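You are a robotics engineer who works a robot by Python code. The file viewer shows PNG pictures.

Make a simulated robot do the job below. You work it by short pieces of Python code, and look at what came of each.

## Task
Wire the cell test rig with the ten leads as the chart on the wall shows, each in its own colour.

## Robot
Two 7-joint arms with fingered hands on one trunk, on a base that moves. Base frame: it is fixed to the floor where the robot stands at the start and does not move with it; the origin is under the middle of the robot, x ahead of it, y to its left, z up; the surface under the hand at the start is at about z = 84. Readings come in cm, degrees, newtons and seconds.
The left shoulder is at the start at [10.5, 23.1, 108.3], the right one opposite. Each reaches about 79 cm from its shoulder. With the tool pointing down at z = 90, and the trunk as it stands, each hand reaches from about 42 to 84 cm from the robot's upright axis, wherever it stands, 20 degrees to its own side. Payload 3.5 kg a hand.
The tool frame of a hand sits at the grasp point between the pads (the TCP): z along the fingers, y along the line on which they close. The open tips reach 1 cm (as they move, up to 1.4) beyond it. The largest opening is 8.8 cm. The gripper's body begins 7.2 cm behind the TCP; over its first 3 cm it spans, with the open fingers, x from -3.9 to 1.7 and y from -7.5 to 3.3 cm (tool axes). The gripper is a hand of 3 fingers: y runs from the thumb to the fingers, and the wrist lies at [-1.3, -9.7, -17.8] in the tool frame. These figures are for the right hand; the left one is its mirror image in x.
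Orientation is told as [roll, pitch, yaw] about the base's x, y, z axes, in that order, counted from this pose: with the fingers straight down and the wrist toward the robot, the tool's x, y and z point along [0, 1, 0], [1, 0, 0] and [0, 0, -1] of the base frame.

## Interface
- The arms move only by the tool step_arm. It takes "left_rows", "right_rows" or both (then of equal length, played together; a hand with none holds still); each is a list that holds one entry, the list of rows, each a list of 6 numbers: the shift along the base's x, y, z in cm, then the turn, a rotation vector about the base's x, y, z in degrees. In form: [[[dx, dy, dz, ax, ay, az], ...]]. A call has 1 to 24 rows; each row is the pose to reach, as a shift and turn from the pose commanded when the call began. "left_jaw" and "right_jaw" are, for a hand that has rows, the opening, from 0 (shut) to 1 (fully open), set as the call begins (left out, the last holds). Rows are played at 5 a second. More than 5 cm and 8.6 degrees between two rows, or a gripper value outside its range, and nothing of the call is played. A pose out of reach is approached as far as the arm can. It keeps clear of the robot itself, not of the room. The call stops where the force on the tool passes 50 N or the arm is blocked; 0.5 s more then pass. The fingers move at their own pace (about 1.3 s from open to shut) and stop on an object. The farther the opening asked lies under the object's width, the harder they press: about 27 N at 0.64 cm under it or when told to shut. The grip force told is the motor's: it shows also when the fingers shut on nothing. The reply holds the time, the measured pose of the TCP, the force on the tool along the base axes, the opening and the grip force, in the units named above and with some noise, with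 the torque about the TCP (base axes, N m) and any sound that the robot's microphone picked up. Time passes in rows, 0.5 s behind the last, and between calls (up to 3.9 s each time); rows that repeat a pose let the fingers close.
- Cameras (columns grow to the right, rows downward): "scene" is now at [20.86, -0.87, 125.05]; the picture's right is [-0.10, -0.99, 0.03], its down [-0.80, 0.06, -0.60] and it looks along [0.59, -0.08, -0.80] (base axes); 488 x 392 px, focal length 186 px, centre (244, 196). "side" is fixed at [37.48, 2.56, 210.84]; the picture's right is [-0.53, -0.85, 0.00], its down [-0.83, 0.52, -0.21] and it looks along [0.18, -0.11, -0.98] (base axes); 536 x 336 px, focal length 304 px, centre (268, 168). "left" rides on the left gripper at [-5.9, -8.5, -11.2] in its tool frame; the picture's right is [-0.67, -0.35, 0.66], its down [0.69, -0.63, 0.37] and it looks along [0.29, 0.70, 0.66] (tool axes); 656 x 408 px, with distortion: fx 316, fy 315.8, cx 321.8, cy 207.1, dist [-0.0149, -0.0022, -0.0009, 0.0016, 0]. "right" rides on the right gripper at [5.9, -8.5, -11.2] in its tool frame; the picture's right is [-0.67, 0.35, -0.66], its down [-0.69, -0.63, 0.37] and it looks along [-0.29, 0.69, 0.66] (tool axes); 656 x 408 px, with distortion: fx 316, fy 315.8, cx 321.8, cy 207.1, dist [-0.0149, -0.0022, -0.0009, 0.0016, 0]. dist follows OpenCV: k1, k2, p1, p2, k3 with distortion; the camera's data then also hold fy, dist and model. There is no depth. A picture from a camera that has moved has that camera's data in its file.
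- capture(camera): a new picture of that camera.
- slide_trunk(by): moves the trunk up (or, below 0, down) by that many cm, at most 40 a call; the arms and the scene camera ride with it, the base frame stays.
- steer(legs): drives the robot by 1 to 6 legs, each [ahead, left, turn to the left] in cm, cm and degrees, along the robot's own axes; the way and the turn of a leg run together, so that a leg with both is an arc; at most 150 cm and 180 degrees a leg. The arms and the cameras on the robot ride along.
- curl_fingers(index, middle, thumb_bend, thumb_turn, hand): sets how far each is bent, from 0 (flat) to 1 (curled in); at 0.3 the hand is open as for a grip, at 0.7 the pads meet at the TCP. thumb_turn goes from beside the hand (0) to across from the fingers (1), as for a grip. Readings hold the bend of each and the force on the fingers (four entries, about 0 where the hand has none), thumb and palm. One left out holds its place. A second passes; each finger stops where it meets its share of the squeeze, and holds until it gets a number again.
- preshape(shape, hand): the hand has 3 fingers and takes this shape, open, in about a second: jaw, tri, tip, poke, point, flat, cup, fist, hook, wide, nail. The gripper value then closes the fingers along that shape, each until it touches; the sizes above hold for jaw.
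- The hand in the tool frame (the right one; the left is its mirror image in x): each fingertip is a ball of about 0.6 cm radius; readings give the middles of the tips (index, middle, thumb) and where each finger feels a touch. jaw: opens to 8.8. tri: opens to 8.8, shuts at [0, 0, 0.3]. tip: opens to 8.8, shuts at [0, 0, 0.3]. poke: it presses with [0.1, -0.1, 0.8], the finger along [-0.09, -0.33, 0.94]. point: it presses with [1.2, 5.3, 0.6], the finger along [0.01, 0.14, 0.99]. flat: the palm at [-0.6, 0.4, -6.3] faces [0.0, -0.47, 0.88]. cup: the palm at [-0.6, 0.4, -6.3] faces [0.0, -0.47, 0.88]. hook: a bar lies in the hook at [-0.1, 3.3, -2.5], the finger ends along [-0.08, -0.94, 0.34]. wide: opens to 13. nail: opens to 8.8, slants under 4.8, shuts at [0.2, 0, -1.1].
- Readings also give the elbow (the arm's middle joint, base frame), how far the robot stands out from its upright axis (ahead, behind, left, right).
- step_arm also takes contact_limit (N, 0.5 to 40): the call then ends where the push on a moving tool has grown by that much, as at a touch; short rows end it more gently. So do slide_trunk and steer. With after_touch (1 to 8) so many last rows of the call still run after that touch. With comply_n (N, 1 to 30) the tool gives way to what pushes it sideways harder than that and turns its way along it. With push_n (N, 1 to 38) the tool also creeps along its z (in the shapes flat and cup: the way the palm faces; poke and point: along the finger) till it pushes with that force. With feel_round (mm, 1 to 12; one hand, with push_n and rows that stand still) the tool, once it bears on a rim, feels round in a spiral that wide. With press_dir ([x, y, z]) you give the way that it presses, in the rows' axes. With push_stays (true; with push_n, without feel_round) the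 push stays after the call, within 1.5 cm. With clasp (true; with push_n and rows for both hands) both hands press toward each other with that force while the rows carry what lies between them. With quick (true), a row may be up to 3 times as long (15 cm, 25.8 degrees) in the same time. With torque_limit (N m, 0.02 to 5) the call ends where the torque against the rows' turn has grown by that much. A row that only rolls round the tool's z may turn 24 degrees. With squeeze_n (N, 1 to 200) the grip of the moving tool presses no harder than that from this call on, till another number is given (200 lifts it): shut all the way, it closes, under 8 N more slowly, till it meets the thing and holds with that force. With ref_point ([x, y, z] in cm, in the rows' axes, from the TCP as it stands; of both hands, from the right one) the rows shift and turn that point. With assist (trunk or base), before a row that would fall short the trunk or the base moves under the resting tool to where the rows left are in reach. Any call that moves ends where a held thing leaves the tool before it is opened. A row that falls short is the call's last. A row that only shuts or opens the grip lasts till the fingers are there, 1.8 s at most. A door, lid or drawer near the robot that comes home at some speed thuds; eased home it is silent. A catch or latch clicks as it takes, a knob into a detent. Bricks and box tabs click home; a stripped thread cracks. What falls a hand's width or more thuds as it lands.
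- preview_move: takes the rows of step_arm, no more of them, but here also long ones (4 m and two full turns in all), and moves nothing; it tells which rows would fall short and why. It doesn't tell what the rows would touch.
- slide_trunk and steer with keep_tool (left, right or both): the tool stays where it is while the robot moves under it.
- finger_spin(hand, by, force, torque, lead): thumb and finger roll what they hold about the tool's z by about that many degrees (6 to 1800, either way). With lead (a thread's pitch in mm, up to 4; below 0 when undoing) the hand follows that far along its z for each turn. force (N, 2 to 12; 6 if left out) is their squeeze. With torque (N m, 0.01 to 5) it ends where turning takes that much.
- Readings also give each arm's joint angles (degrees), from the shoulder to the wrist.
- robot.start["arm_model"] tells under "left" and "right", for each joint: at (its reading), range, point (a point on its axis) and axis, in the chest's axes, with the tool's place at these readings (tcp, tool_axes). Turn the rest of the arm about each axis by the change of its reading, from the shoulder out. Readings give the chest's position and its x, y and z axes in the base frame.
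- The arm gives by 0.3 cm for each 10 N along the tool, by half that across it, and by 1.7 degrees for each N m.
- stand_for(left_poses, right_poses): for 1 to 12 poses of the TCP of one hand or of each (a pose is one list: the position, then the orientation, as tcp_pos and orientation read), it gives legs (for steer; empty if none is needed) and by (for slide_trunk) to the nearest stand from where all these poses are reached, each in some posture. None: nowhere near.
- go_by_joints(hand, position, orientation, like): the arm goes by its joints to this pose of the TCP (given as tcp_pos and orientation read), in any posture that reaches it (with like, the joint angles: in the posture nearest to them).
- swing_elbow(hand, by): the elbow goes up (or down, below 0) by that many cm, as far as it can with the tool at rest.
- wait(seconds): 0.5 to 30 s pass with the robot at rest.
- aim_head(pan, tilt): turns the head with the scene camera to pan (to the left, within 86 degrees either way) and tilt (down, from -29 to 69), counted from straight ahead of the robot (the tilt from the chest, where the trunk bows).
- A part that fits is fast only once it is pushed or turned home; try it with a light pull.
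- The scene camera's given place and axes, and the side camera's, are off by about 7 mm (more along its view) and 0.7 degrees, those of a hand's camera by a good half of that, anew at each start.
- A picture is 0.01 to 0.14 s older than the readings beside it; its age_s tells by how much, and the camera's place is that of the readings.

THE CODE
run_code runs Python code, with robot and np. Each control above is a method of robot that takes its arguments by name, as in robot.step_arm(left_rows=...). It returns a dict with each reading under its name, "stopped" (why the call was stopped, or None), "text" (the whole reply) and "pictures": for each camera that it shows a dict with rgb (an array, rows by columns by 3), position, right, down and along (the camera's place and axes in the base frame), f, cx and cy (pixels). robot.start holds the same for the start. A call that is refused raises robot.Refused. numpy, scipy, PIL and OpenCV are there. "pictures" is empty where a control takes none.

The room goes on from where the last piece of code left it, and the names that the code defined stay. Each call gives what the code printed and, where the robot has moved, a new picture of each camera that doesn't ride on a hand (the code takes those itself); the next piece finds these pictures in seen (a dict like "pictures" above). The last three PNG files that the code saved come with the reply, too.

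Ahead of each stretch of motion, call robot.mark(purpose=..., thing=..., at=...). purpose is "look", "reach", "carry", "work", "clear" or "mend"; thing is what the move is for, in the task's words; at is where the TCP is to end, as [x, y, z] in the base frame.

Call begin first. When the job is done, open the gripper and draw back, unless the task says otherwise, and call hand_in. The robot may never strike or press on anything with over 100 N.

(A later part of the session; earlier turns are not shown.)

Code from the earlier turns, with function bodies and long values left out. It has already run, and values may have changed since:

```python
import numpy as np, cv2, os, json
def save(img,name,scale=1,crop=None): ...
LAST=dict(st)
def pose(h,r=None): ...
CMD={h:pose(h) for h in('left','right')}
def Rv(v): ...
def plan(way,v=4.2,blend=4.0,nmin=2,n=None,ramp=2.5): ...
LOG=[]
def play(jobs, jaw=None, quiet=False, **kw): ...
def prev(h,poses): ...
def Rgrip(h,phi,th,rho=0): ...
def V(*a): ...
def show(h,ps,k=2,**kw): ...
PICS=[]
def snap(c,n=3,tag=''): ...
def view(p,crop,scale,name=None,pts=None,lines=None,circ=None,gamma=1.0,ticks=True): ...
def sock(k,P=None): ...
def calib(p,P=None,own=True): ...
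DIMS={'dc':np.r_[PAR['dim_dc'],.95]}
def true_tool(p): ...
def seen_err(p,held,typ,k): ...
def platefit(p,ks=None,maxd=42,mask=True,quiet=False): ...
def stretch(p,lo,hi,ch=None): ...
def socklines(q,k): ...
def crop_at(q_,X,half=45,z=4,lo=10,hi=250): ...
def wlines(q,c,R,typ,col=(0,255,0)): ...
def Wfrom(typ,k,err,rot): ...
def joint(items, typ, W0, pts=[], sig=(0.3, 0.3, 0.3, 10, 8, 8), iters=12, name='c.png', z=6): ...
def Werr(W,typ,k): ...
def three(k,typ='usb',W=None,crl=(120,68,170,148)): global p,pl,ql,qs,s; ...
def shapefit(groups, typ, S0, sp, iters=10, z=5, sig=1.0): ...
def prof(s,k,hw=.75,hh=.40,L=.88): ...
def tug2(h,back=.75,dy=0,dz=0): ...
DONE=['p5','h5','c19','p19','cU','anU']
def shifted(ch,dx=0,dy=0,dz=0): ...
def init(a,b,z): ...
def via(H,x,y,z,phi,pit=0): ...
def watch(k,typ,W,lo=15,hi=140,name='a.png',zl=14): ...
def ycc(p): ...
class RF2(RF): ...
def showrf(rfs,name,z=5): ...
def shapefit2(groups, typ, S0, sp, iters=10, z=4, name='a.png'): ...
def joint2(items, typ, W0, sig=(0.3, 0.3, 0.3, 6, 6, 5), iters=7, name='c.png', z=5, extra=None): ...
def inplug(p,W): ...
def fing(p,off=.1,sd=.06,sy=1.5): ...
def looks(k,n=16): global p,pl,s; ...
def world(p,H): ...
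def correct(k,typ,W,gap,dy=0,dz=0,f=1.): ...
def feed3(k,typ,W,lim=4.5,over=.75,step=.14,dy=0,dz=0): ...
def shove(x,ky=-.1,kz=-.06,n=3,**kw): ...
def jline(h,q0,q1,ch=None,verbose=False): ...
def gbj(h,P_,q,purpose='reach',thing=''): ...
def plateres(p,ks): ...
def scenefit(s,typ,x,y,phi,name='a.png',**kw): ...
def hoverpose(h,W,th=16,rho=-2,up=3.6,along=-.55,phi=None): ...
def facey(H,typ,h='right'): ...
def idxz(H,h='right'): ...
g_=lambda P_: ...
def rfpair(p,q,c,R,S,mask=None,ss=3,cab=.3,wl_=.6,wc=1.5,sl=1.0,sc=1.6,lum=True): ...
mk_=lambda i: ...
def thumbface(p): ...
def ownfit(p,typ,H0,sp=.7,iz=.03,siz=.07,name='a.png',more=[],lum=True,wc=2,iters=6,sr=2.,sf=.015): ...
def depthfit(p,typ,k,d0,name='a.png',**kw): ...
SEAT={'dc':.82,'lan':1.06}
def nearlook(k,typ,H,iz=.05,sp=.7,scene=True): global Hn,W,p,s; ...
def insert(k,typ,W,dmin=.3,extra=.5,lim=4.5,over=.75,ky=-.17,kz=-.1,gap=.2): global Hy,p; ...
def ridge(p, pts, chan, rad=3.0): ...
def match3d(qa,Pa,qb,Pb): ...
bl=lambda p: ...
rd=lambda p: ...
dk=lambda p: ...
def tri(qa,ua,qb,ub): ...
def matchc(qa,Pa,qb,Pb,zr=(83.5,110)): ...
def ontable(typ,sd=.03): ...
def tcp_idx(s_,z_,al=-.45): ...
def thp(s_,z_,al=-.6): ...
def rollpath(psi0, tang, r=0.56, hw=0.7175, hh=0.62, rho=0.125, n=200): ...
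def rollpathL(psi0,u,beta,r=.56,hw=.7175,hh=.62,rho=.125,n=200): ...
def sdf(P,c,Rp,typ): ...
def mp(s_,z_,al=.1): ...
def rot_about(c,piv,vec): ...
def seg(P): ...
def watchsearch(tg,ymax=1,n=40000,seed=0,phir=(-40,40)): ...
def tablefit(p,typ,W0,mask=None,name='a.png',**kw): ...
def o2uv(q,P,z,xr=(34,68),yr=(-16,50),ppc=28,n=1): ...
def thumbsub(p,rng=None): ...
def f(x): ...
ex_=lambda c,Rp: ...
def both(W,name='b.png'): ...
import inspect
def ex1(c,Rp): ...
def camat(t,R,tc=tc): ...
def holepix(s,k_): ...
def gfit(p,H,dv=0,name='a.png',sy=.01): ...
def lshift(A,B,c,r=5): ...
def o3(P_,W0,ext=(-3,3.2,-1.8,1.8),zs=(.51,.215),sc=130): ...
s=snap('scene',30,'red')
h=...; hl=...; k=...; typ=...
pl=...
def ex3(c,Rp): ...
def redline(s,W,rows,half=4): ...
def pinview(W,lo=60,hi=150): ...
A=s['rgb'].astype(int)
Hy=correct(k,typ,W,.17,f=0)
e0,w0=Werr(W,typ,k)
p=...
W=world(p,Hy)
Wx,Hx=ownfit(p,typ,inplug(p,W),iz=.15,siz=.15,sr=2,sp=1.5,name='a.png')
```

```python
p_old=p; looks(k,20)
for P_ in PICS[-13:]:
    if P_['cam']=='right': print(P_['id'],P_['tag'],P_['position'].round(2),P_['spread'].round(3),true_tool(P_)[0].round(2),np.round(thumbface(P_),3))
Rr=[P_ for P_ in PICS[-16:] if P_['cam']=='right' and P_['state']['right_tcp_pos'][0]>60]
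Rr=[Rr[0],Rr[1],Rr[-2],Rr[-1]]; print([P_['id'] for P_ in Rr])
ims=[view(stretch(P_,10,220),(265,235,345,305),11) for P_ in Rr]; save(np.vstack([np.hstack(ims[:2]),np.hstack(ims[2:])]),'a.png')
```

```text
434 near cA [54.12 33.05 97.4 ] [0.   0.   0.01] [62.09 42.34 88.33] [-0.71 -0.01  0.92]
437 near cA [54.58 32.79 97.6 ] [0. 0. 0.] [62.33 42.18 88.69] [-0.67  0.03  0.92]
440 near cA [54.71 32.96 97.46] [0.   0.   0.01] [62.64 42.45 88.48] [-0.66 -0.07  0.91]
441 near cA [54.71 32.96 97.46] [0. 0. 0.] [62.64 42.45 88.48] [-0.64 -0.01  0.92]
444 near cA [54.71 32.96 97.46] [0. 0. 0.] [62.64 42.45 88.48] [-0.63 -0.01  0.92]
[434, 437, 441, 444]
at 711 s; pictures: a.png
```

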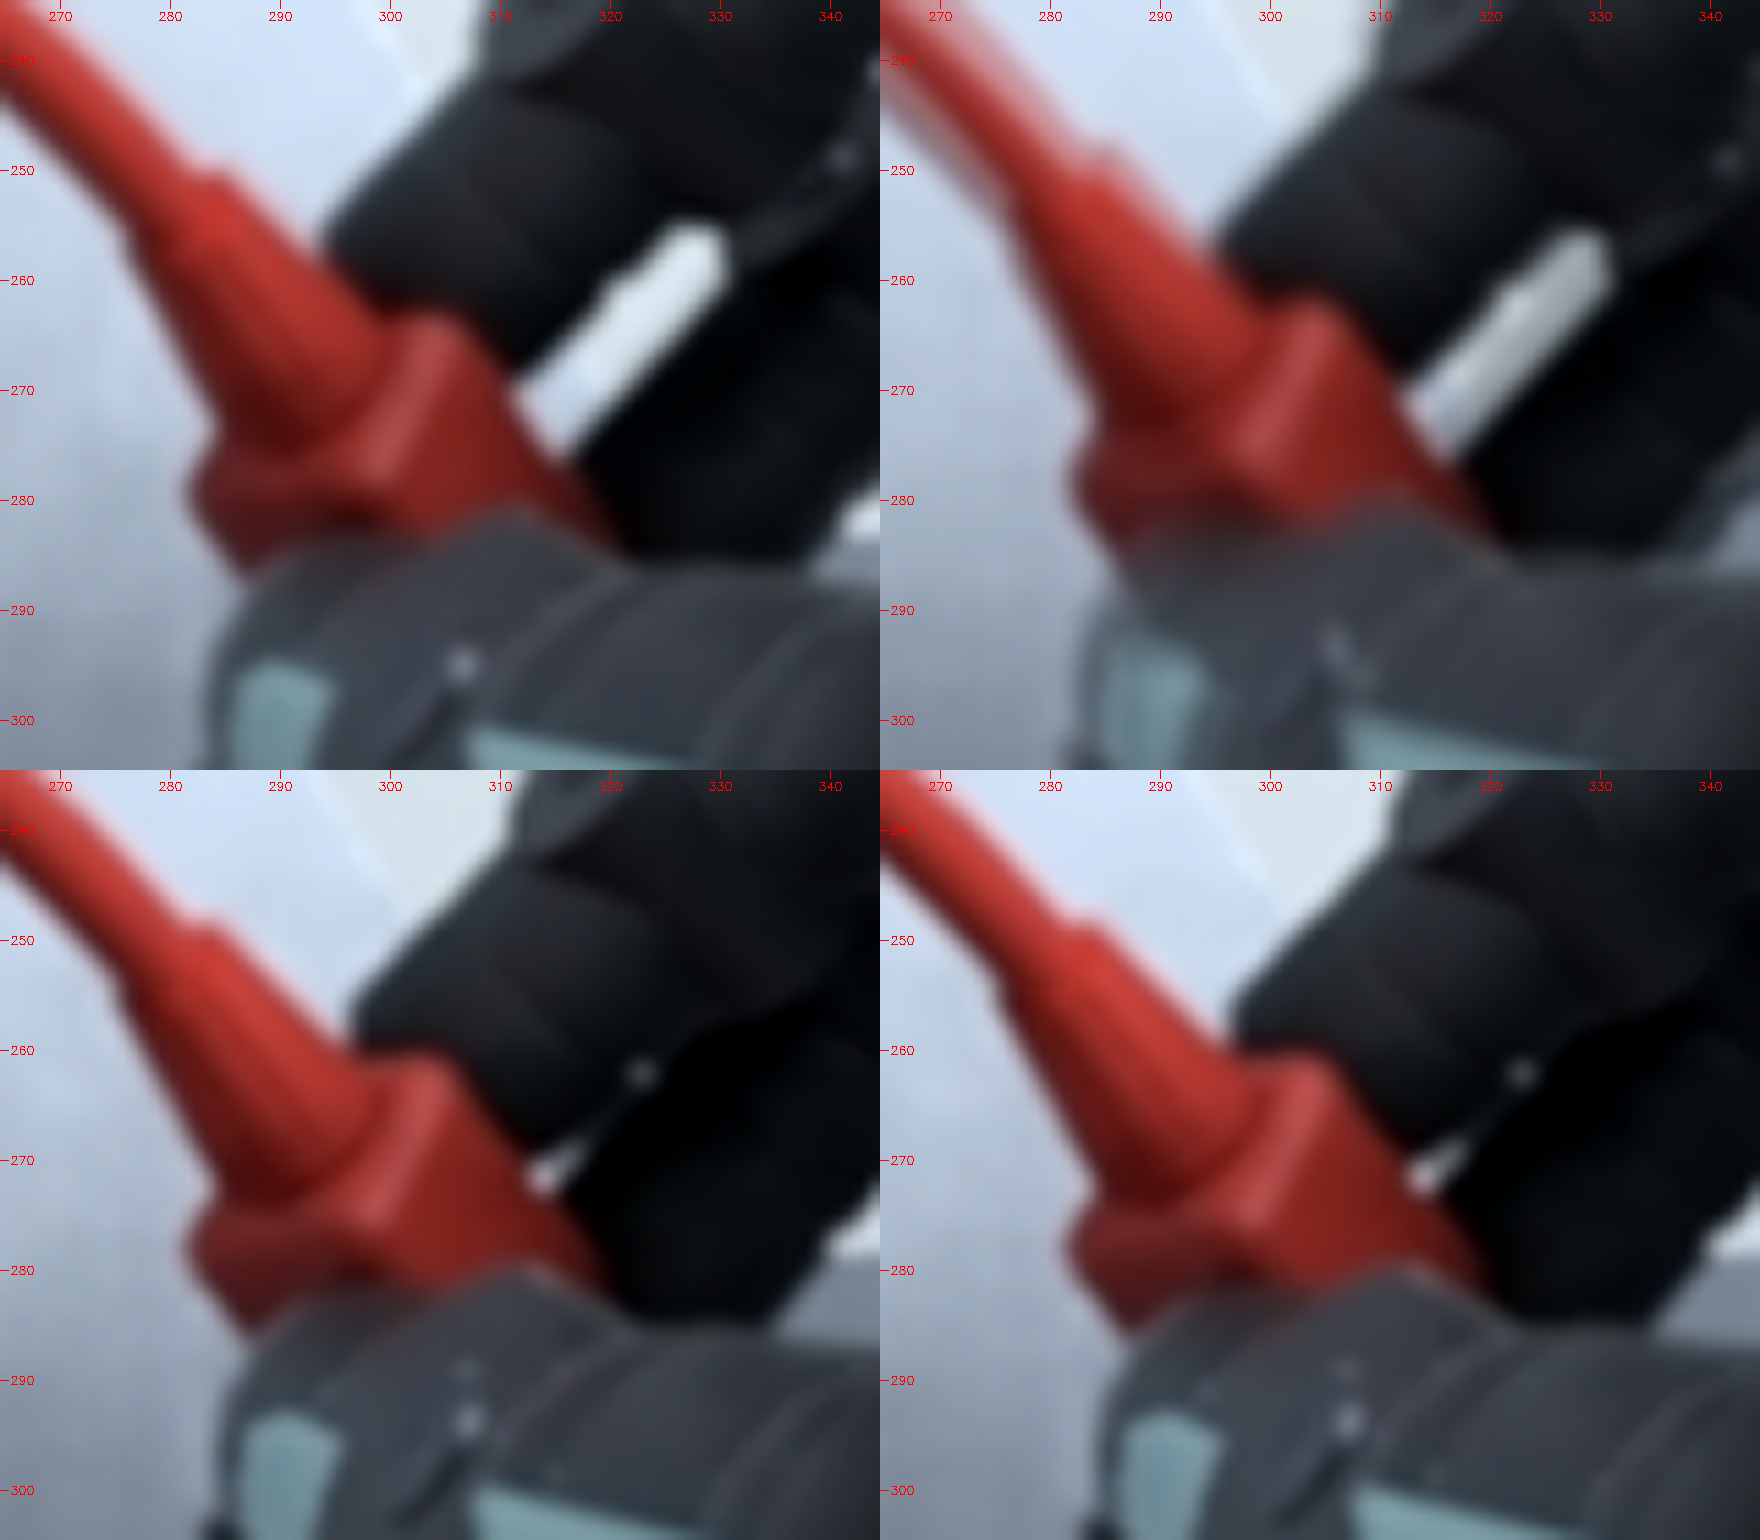

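```python
ql=calib(pl); cr=(298,80,358,150)
save(np.hstack([view(stretch(pl,15,170),cr,14,lines=wlines(ql,*W,typ)+socklines(ql,k)),view(stretch(pl,15,170),cr,14)]),'b.png'); print(Werr(W,typ,k))
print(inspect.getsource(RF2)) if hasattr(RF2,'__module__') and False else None
A=s['rgb'].astype(int); print(A[190:197,228:238,1]); print(A[190:197,228:238,0])
```

```text
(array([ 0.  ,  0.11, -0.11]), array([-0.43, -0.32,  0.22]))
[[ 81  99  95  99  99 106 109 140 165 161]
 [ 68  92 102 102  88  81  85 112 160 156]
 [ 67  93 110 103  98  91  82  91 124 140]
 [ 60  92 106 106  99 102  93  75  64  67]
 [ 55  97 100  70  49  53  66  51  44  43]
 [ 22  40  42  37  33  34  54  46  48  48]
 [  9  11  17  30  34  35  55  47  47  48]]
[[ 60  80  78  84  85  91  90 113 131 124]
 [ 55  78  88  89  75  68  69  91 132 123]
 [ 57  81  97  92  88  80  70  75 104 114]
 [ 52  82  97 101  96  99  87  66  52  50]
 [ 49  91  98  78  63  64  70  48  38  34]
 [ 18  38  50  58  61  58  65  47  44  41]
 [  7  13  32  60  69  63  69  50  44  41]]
at 711 s; pictures: b.png
```

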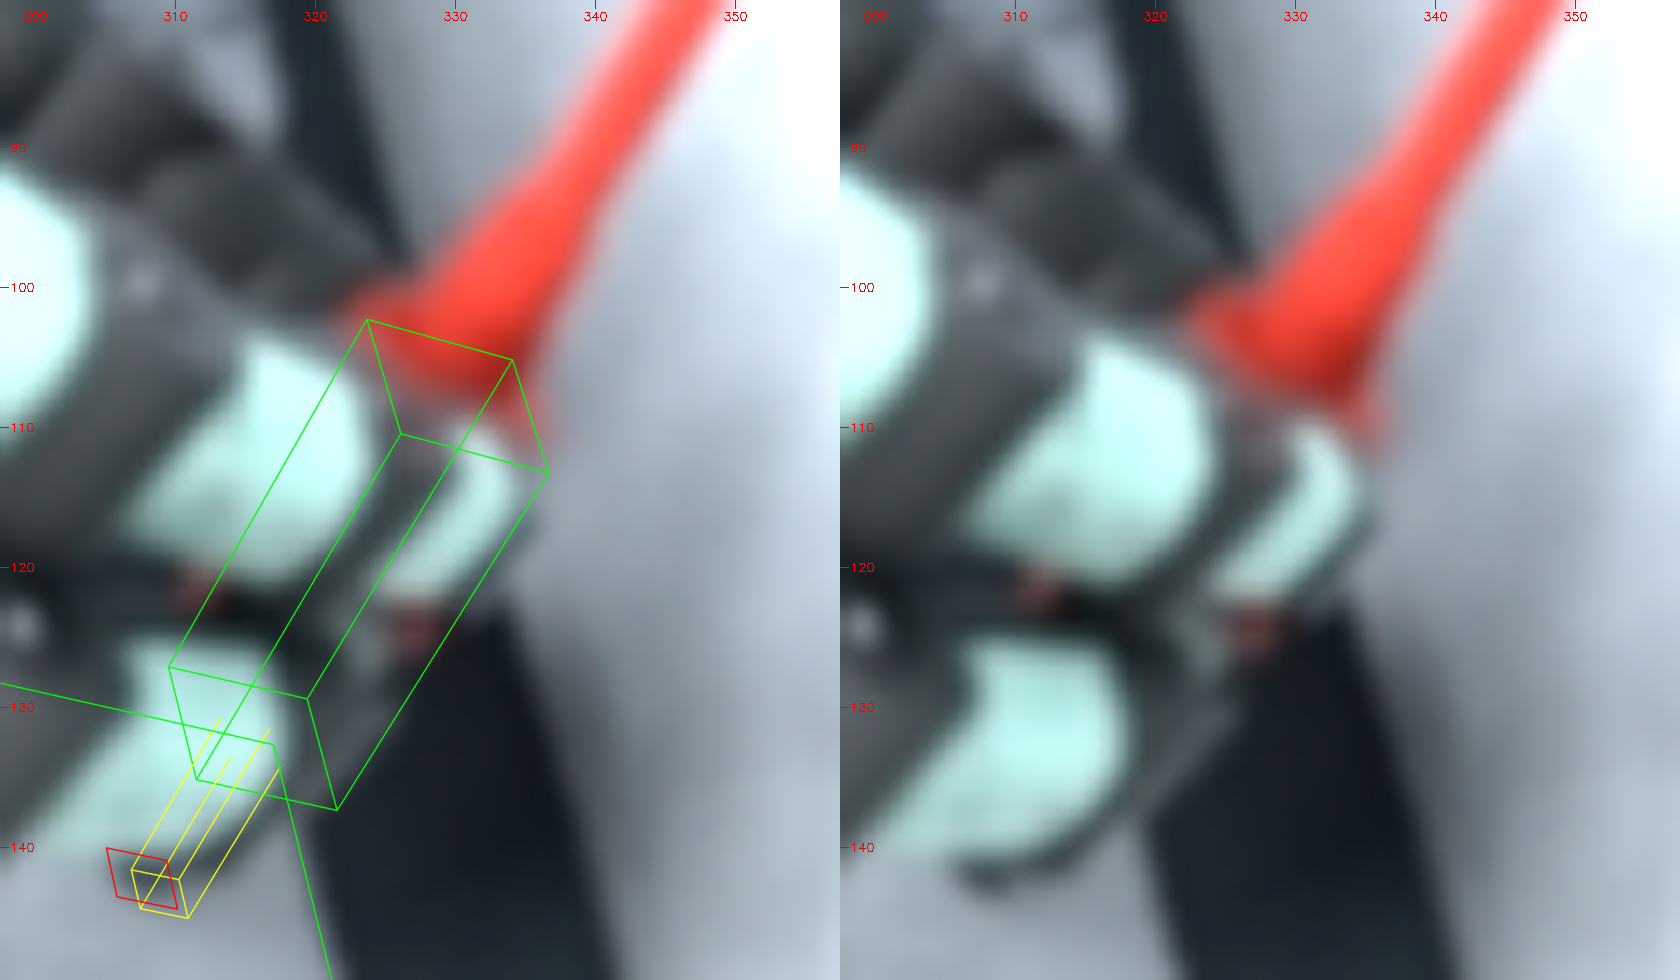

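```python
def Wtip(k,typ,e,rot):
    Rp=Rv(rot); d=DIMS[typ]; return (sock(k)+V(*e)-Rp[:,0]*(d[0]/2+d[3]),Rp)
W=Wtip(k,typ,(-.08,.06,-.01),(-1,-.3,1.0)); Hy=inplug(p,W)
r=feed3(k,typ,W,lim=4.5,over=.95); p=snap(h,12,'fed '+k); platefit(p,quiet=True); e1=seen_err(p,Hy,typ,k); print('seen',e1,np.round(thumbface(p),2))
s=snap('scene',16,'fed '+k); platefit(s,maxd=80,mask=False,quiet=True); pl=snap(hl,16,'watch '+k); platefit(pl,maxd=60,quiet=True); W=world(p,Hy); watch(k,typ,W,lo=15,hi=200,name='c.png')
```

```text
tips in plug [[-1.02, 0.92, 0.04], [0.23, 1.02, 0.45], [-0.62, -0.85, 0.21]]
right tcp [63.24, 42.57, 88.53] [-15.2, -1.6, 94.1] F [0.1, 0.2, -0.3] M [-0.04, 0.03, 0.03] w 0.54 g 16.3 ff [8.6, 5.9, 0.1, 0.0, 14.1, 0.1]
   q [107.3, 28.7, -87.8, 60.8, -70.7, 51.0, 110.4] elbow [40.93, 11.02, 110.14] tips [[0.35, 0.77, 0.31], [-1.02, 0.78, 0.16], [0.09, -0.96, 0.15]]
   stopped: stopped in row 7 (right hand): the force on the tool changed by as much as was asked; the commanded pose now lies on the row's line, as far along as the tool got | clock: 713.2 | right joints allow a turn about the tool's z of: [10.0, -30.0] | stopped in row 7 (right hand): the force on the tool changed by as much as was asked; the commanded pose now lies on the row's line, as far along as the tool got
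depth 0.49 moved [0.57 0.27 0.11] F [0.1, 0.2, -0.3] []
seen (array([0.56, 0.07, 0.  ]), array([-1.07, -0.29,  0.93])) [-0.59  0.01  0.91]
(array([0.56, 0.07, 0.  ]), array([-1.07, -0.29,  0.93]))
at 713 s; pictures: scene, side, c.png
```

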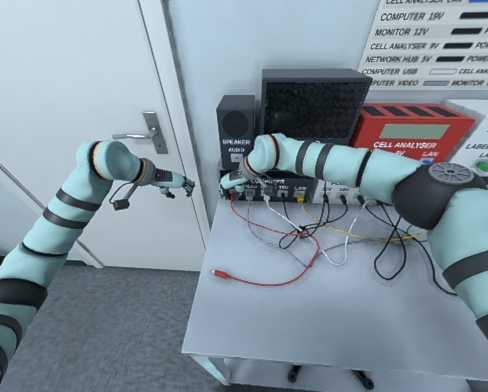

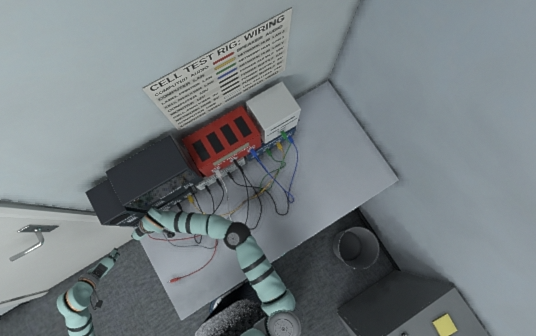

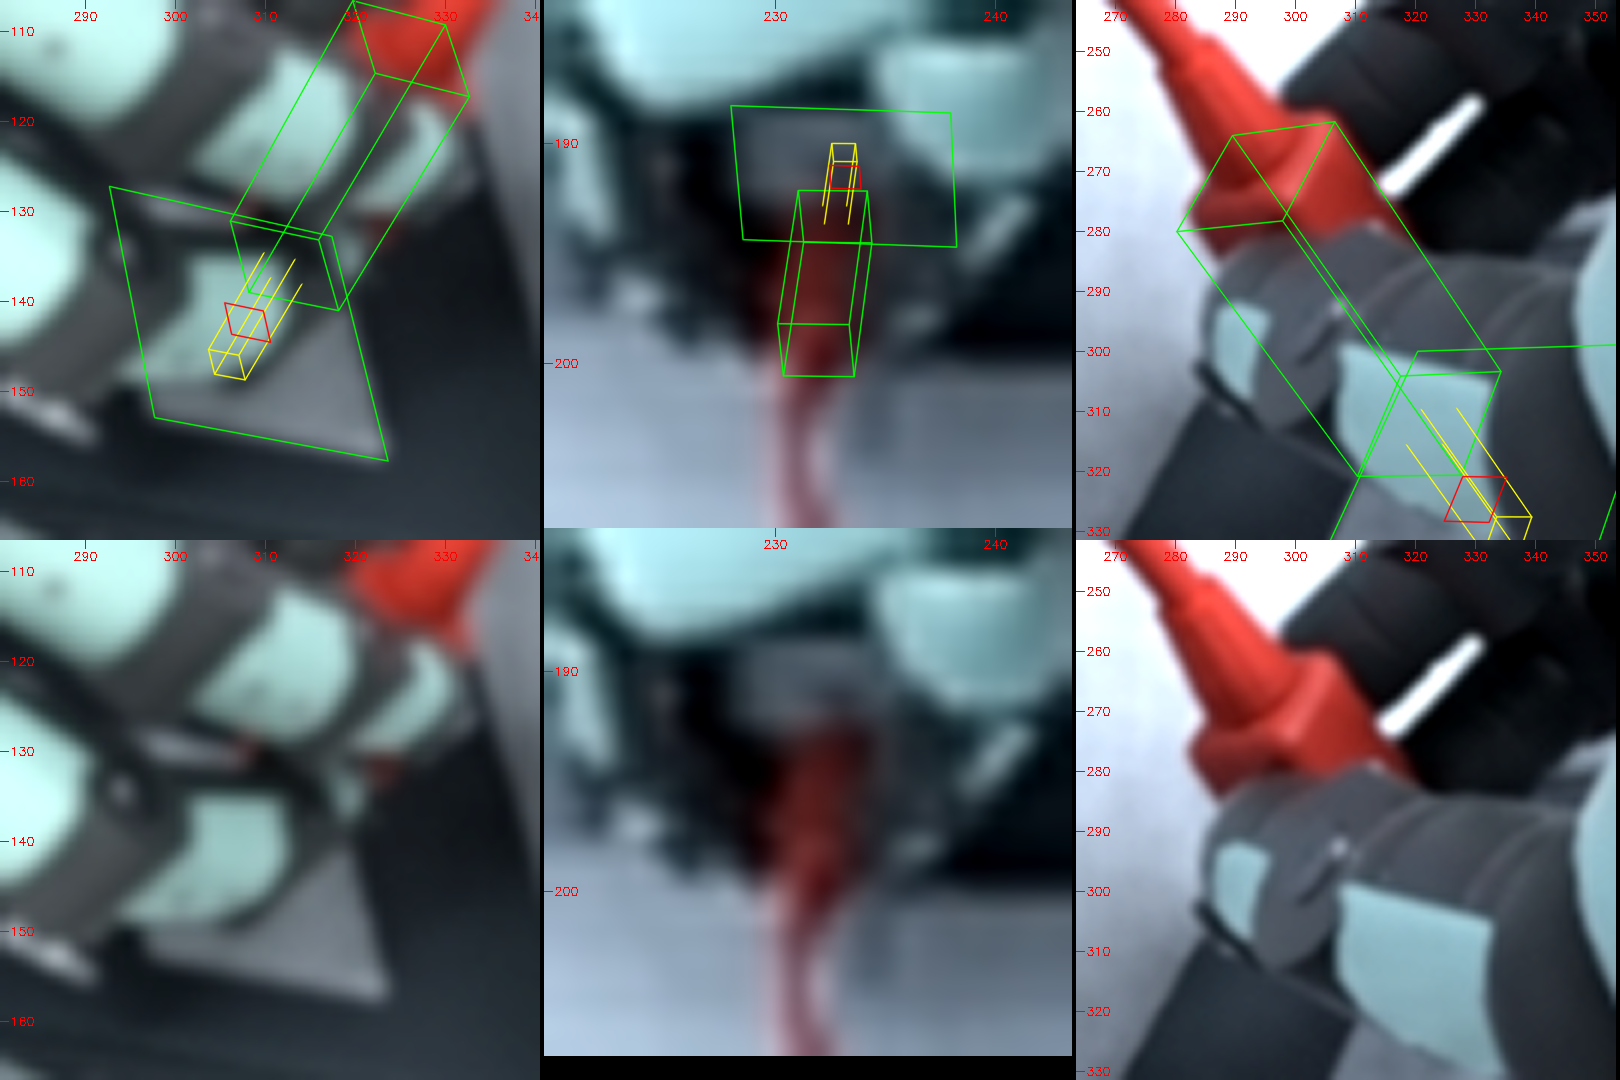

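```python
r=shove(SEAT[typ]-.5+.7,ky=-.2,kz=-.1,n=4); p=snap(h,12,'home '+k); platefit(p,quiet=True); print('seen',seen_err(p,Hy,typ,k),np.round(thumbface(p),2))
s=snap('scene',16,'home '+k); platefit(s,maxd=80,mask=False,quiet=True); pl=snap(hl,16,'watch '+k); platefit(pl,maxd=60,quiet=True); watch(k,typ,Wtip(k,typ,(1.35,0,0),(0,0,0)),lo=15,hi=200,name='c.png')
```

```text
right tcp [64.37, 42.13, 88.58] [-14.8, -1.9, 93.9] F [-9.9, 3.3, 2.2] M [0.01, 0.01, 0.04] w 0.45 g 27.3 ff [16.4, 12.2, 0.0, 0.0, 25.5, 0.0]
   q [106.7, 26.8, -86.9, 55.4, -69.5, 53.8, 105.9] elbow [41.05, 11.84, 109.45] tips [[0.62, 0.79, 0.29], [-0.47, 0.79, 0.34], [0.29, -0.89, 0.18]]
   stopped: None | clock: 714.3 | right joints allow a turn about the tool's z of: [20.0, -20.0] | heard: snap
moved [ 1.13 -0.44  0.05] F [-9.9, 3.3, 2.2] ['heard: snap']
seen (array([ 1.64, -0.26, -0.02]), array([-0.76,  0.13,  0.77])) [-0.47  0.17  0.91]
(array([1.35, 0.  , 0.  ]), array([0., 0., 0.]))
at 715 s; pictures: scene, side, c.png
```

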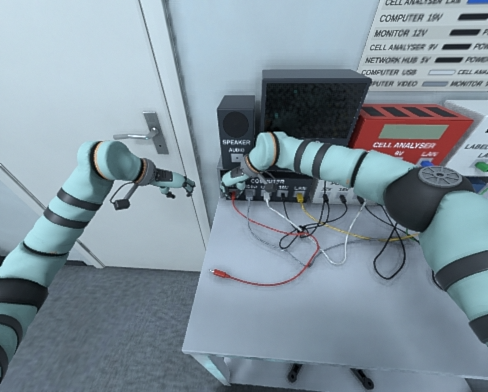

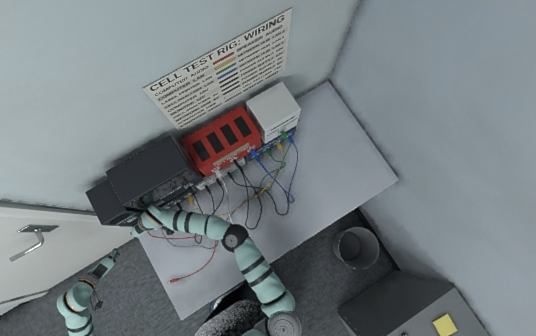

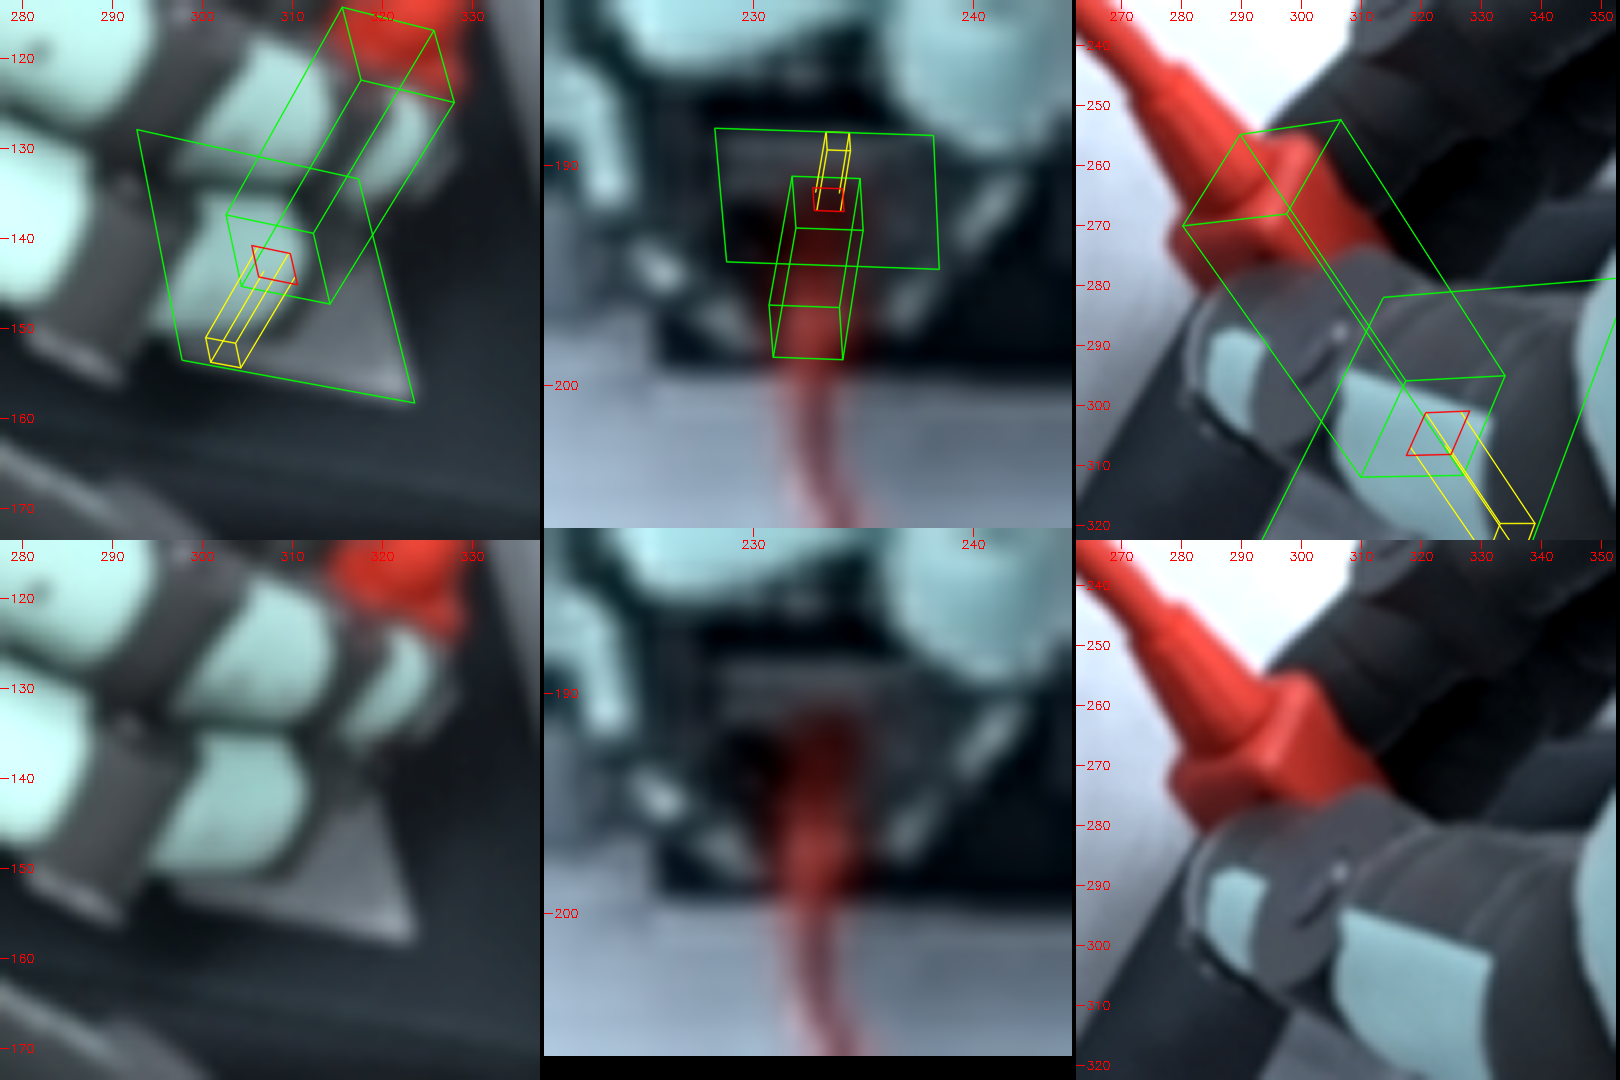

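```python
robot.mark(purpose='work',thing='light pull on the red plug in cA',at=[63.8,42.2,88.6])
r=tug2(h,1.0,.2,.12)
s=snap('scene',30,'red2'); platefit(s,maxd=90,mask=False,quiet=True)
Wr2=scenefit(s,'aud',41.2,41.2,72,name='a.png')
save(view(stretch(s,5,230),(190,150,400,310),8,lines=wlines(calib(s),*Wr2,'aud')),'b.png')
```

```text
pull [6.9, 0.6, 0.1] moved -0.26 []
change [ 0.06  0.38 -0.    0.01 -0.17 -6.97] +- [0.04 0.02 0.03 0.98 0.96 0.99] tip sd [0.05 0.06] rms [12.0]
[40.86 41.37 84.72] [ 0.02 -0.17 65.03]
at 715 s; pictures: scene, side, a.png, b.png
```

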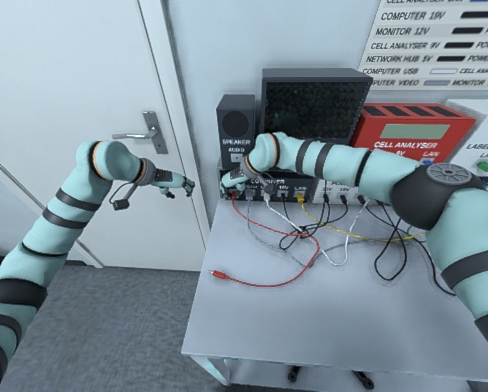

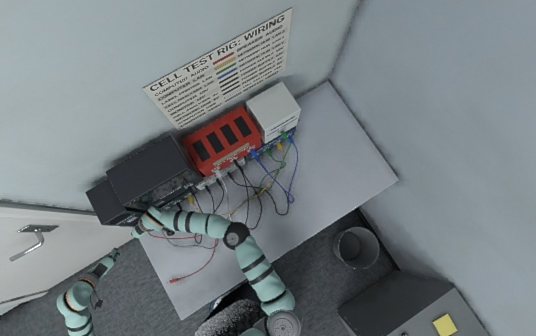

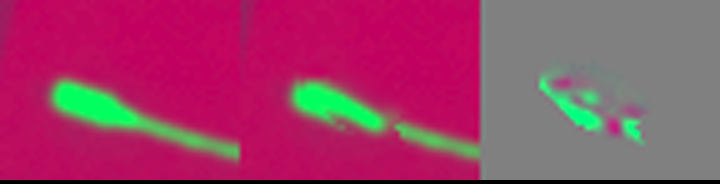

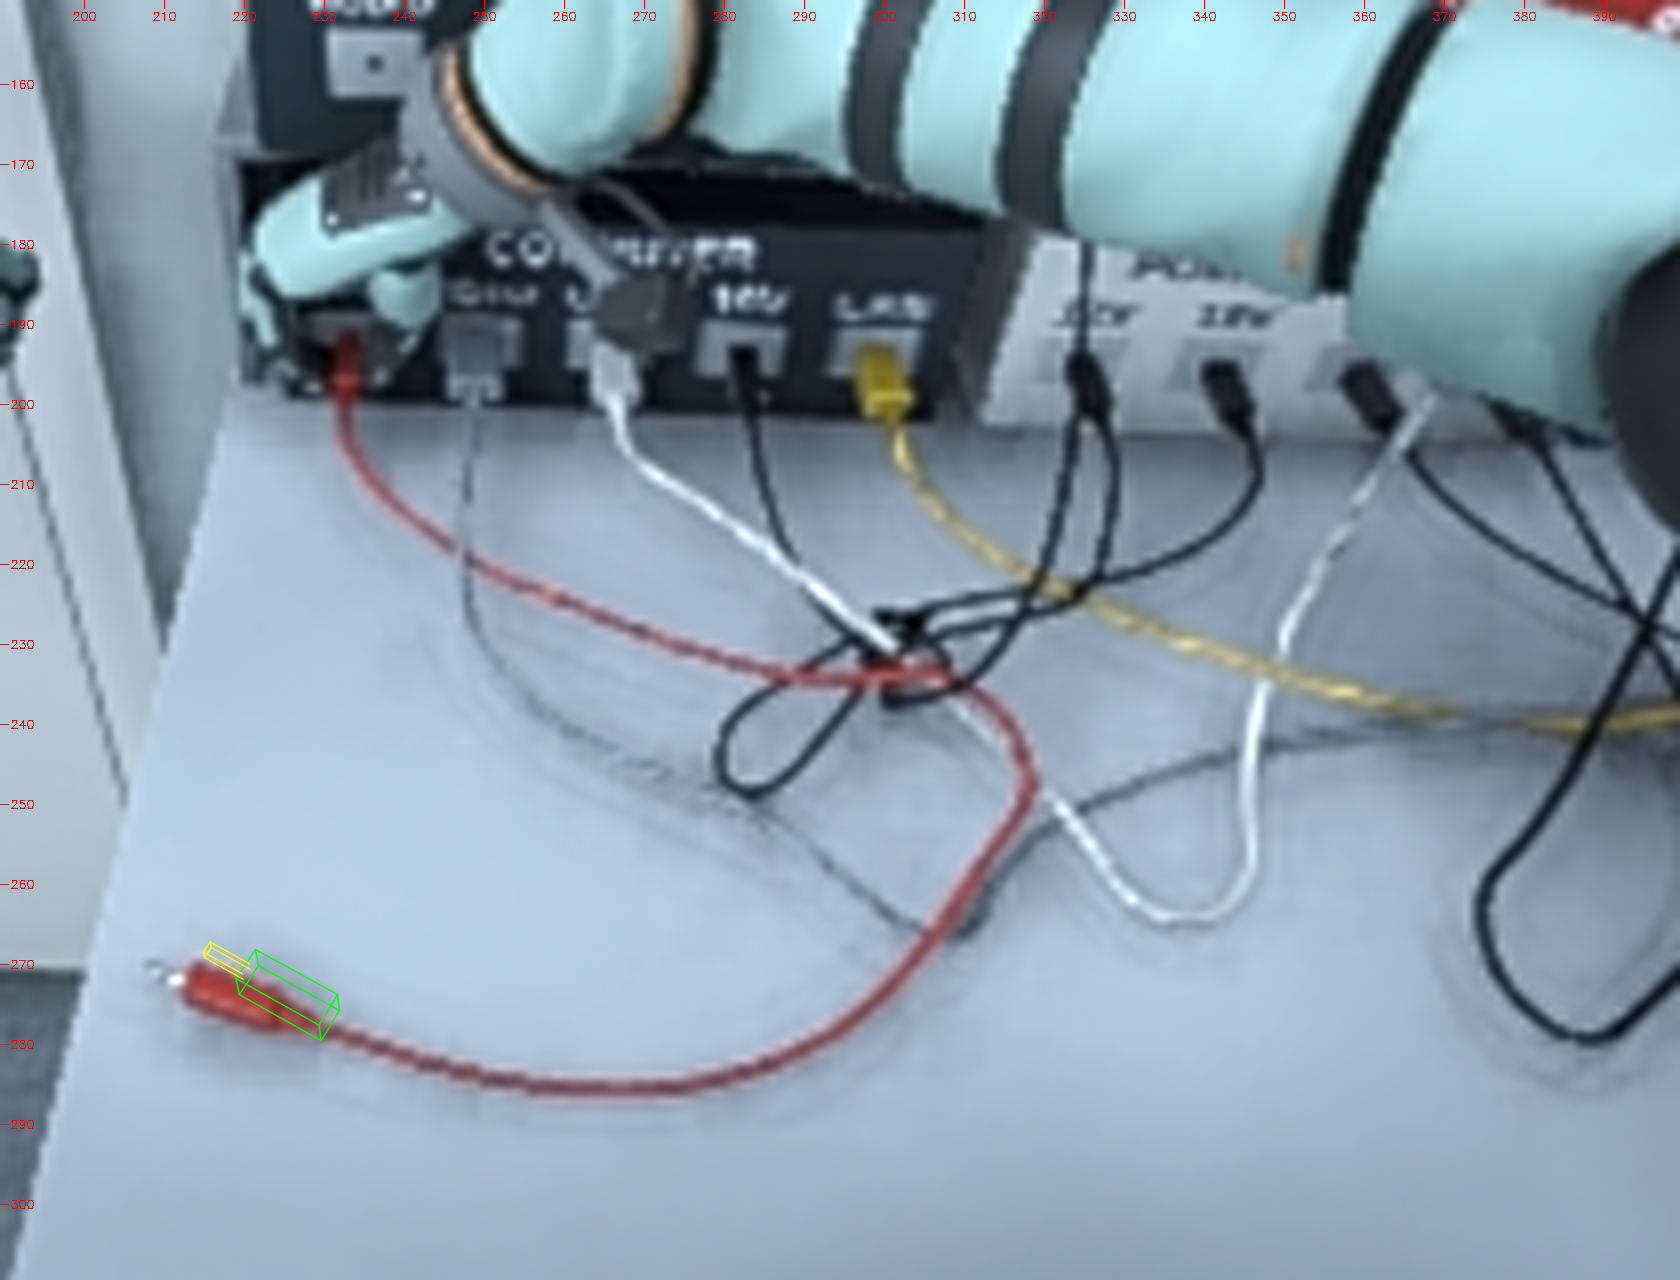

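```python
DONE.append('cA')
Wr2=scenefit(s,'aud',40.6,43.1,73,name='a.png')
hov=hoverpose('right',Wr2,th=15,rho=-2,up=3.8); c=CMD['right']
ps=[c,c]+plan([c,(c[0]+V(-1.8,0,3.8),c[1]),(V(52,43,94),Rgrip('right',32,15,-2)),(hov[0]+V(1.5,0,3),hov[1]),hov],blend=3,v=4); show(h,ps); rr=prev(h,ps)
```

```text
change [-0.18 -0.05 -0.01 -0.67 -0.02  2.62] +- [0.02 0.02 0.03 0.92 0.94 0.58] tip sd [0.04 0.06] rms [2.2]
[40.6  42.92 84.71] [-0.67 -0.   75.62]
[63.7 42.5 88.5] [105.  27. -83.  57. -75.  55. 109.] 0.0 el [ 41.  12. 109.] wr [ 61.  32. 106.]
[62.4 42.5 91.3] [107.  30. -82.  63. -78.  56. 114.] 0.0 el [ 41.  10. 110.] wr [ 60.  32. 108.]
[57.2 42.7 93.1] [107.  34. -78.  73. -77.  62. 105.] 0.0 el [ 41.   8. 111.] wr [ 57.  32. 110.]
[52.1 43.  93.9] [106.  36. -75.  80. -75.  68.  93.] 0.0 el [ 41.   7. 111.] wr [ 55.  32. 111.]
[48.7 42.8 93.3] [105.  35. -74.  81. -73.  76.  79.] 0.0 el [ 41.   8. 110.] wr [ 54.  33. 110.]
[45.3 42.6 92.6] [105.  33. -75.  83. -72.  84.  65.] 0.0 el [ 41.   8. 110.] wr [ 53.  35. 110.]
[41.8 42.3 91.6] [105.  31. -77.  85. -72.  90.  53.] 0.0 el [ 41.   9. 110.] wr [ 51.  36. 109.]
[40.4 42.3 88.9] [103.  31. -78.  88. -73.  86.  55.] 0.0 el [ 41.   9. 108.] wr [ 49.  37. 106.]
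16 rows; max step 2.99 7.26 7.26
every row is in reach
right fingertips at the last pose, as now bent (base frame): [[39.5, 41.9, 88.5], [39.8, 43.0, 88.7], [41.3, 41.9, 88.7]]
at 715 s; pictures: scene, side, a.png
```

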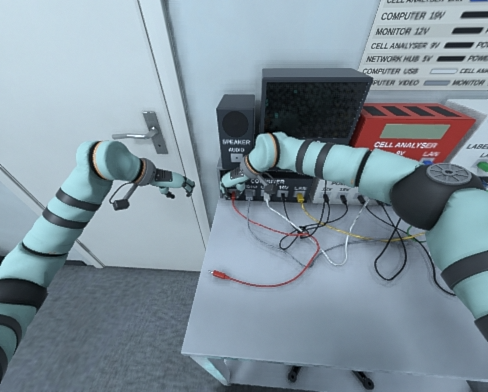

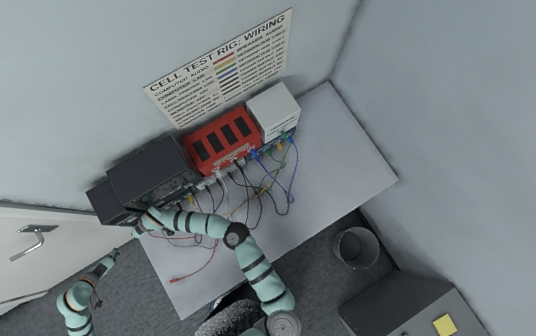

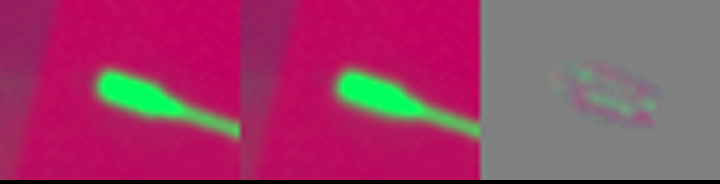

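```python
robot.mark(purpose='reach',thing='red lead, second plug',at=[round(float(x),1) for x in hov[0]])
r=play({h:ps},jaw={h:.34}); k='spk'
pH=p=snap(h,24,'hover red2')
W=tablefit(p,typ,(Wr2[0]+V(.25,0,0),Wr2[1]))
save(np.hstack([view(stretch(p,10,220),(200,230,300,330),9,lines=wlines(calib(p),*W,typ)),view(stretch(p,10,220),(200,230,300,330),9)]),'b.png')
```

```text
right tcp [40.14, 42.2, 88.88] [-15.0, -2.2, 165.3] F [0.4, 0.3, 1.2] M [0.02, 0.01, -0.02] w 2.96 g 0.0 ff [0.0, 0.0, 0.0, 0.0, 0.0, 0.1]
   q [106.2, 32.5, -82.6, 89.8, -66.8, 82.0, 54.8] elbow [40.65, 8.8, 110.48] tips [[0.5, 2.17, 0.34], [-0.97, 2.12, 0.27], [0.05, -2.3, 0.39]]
   stopped: None | clock: 721.0 | right joints allow a turn about the tool's z of: [60.0, -360.0]
change [ 0.01  0.19 -0.02 -0.06  1.83 -0.12] +- [0.01 0.01 0.01 0.49 0.27 0.16] tip sd [0.01 0.02] rms [2.2, 1.7]
[40.67 42.97 84.69] [-0.73  1.82 75.48]
at 721 s; pictures: scene, side, a.png, b.png
```

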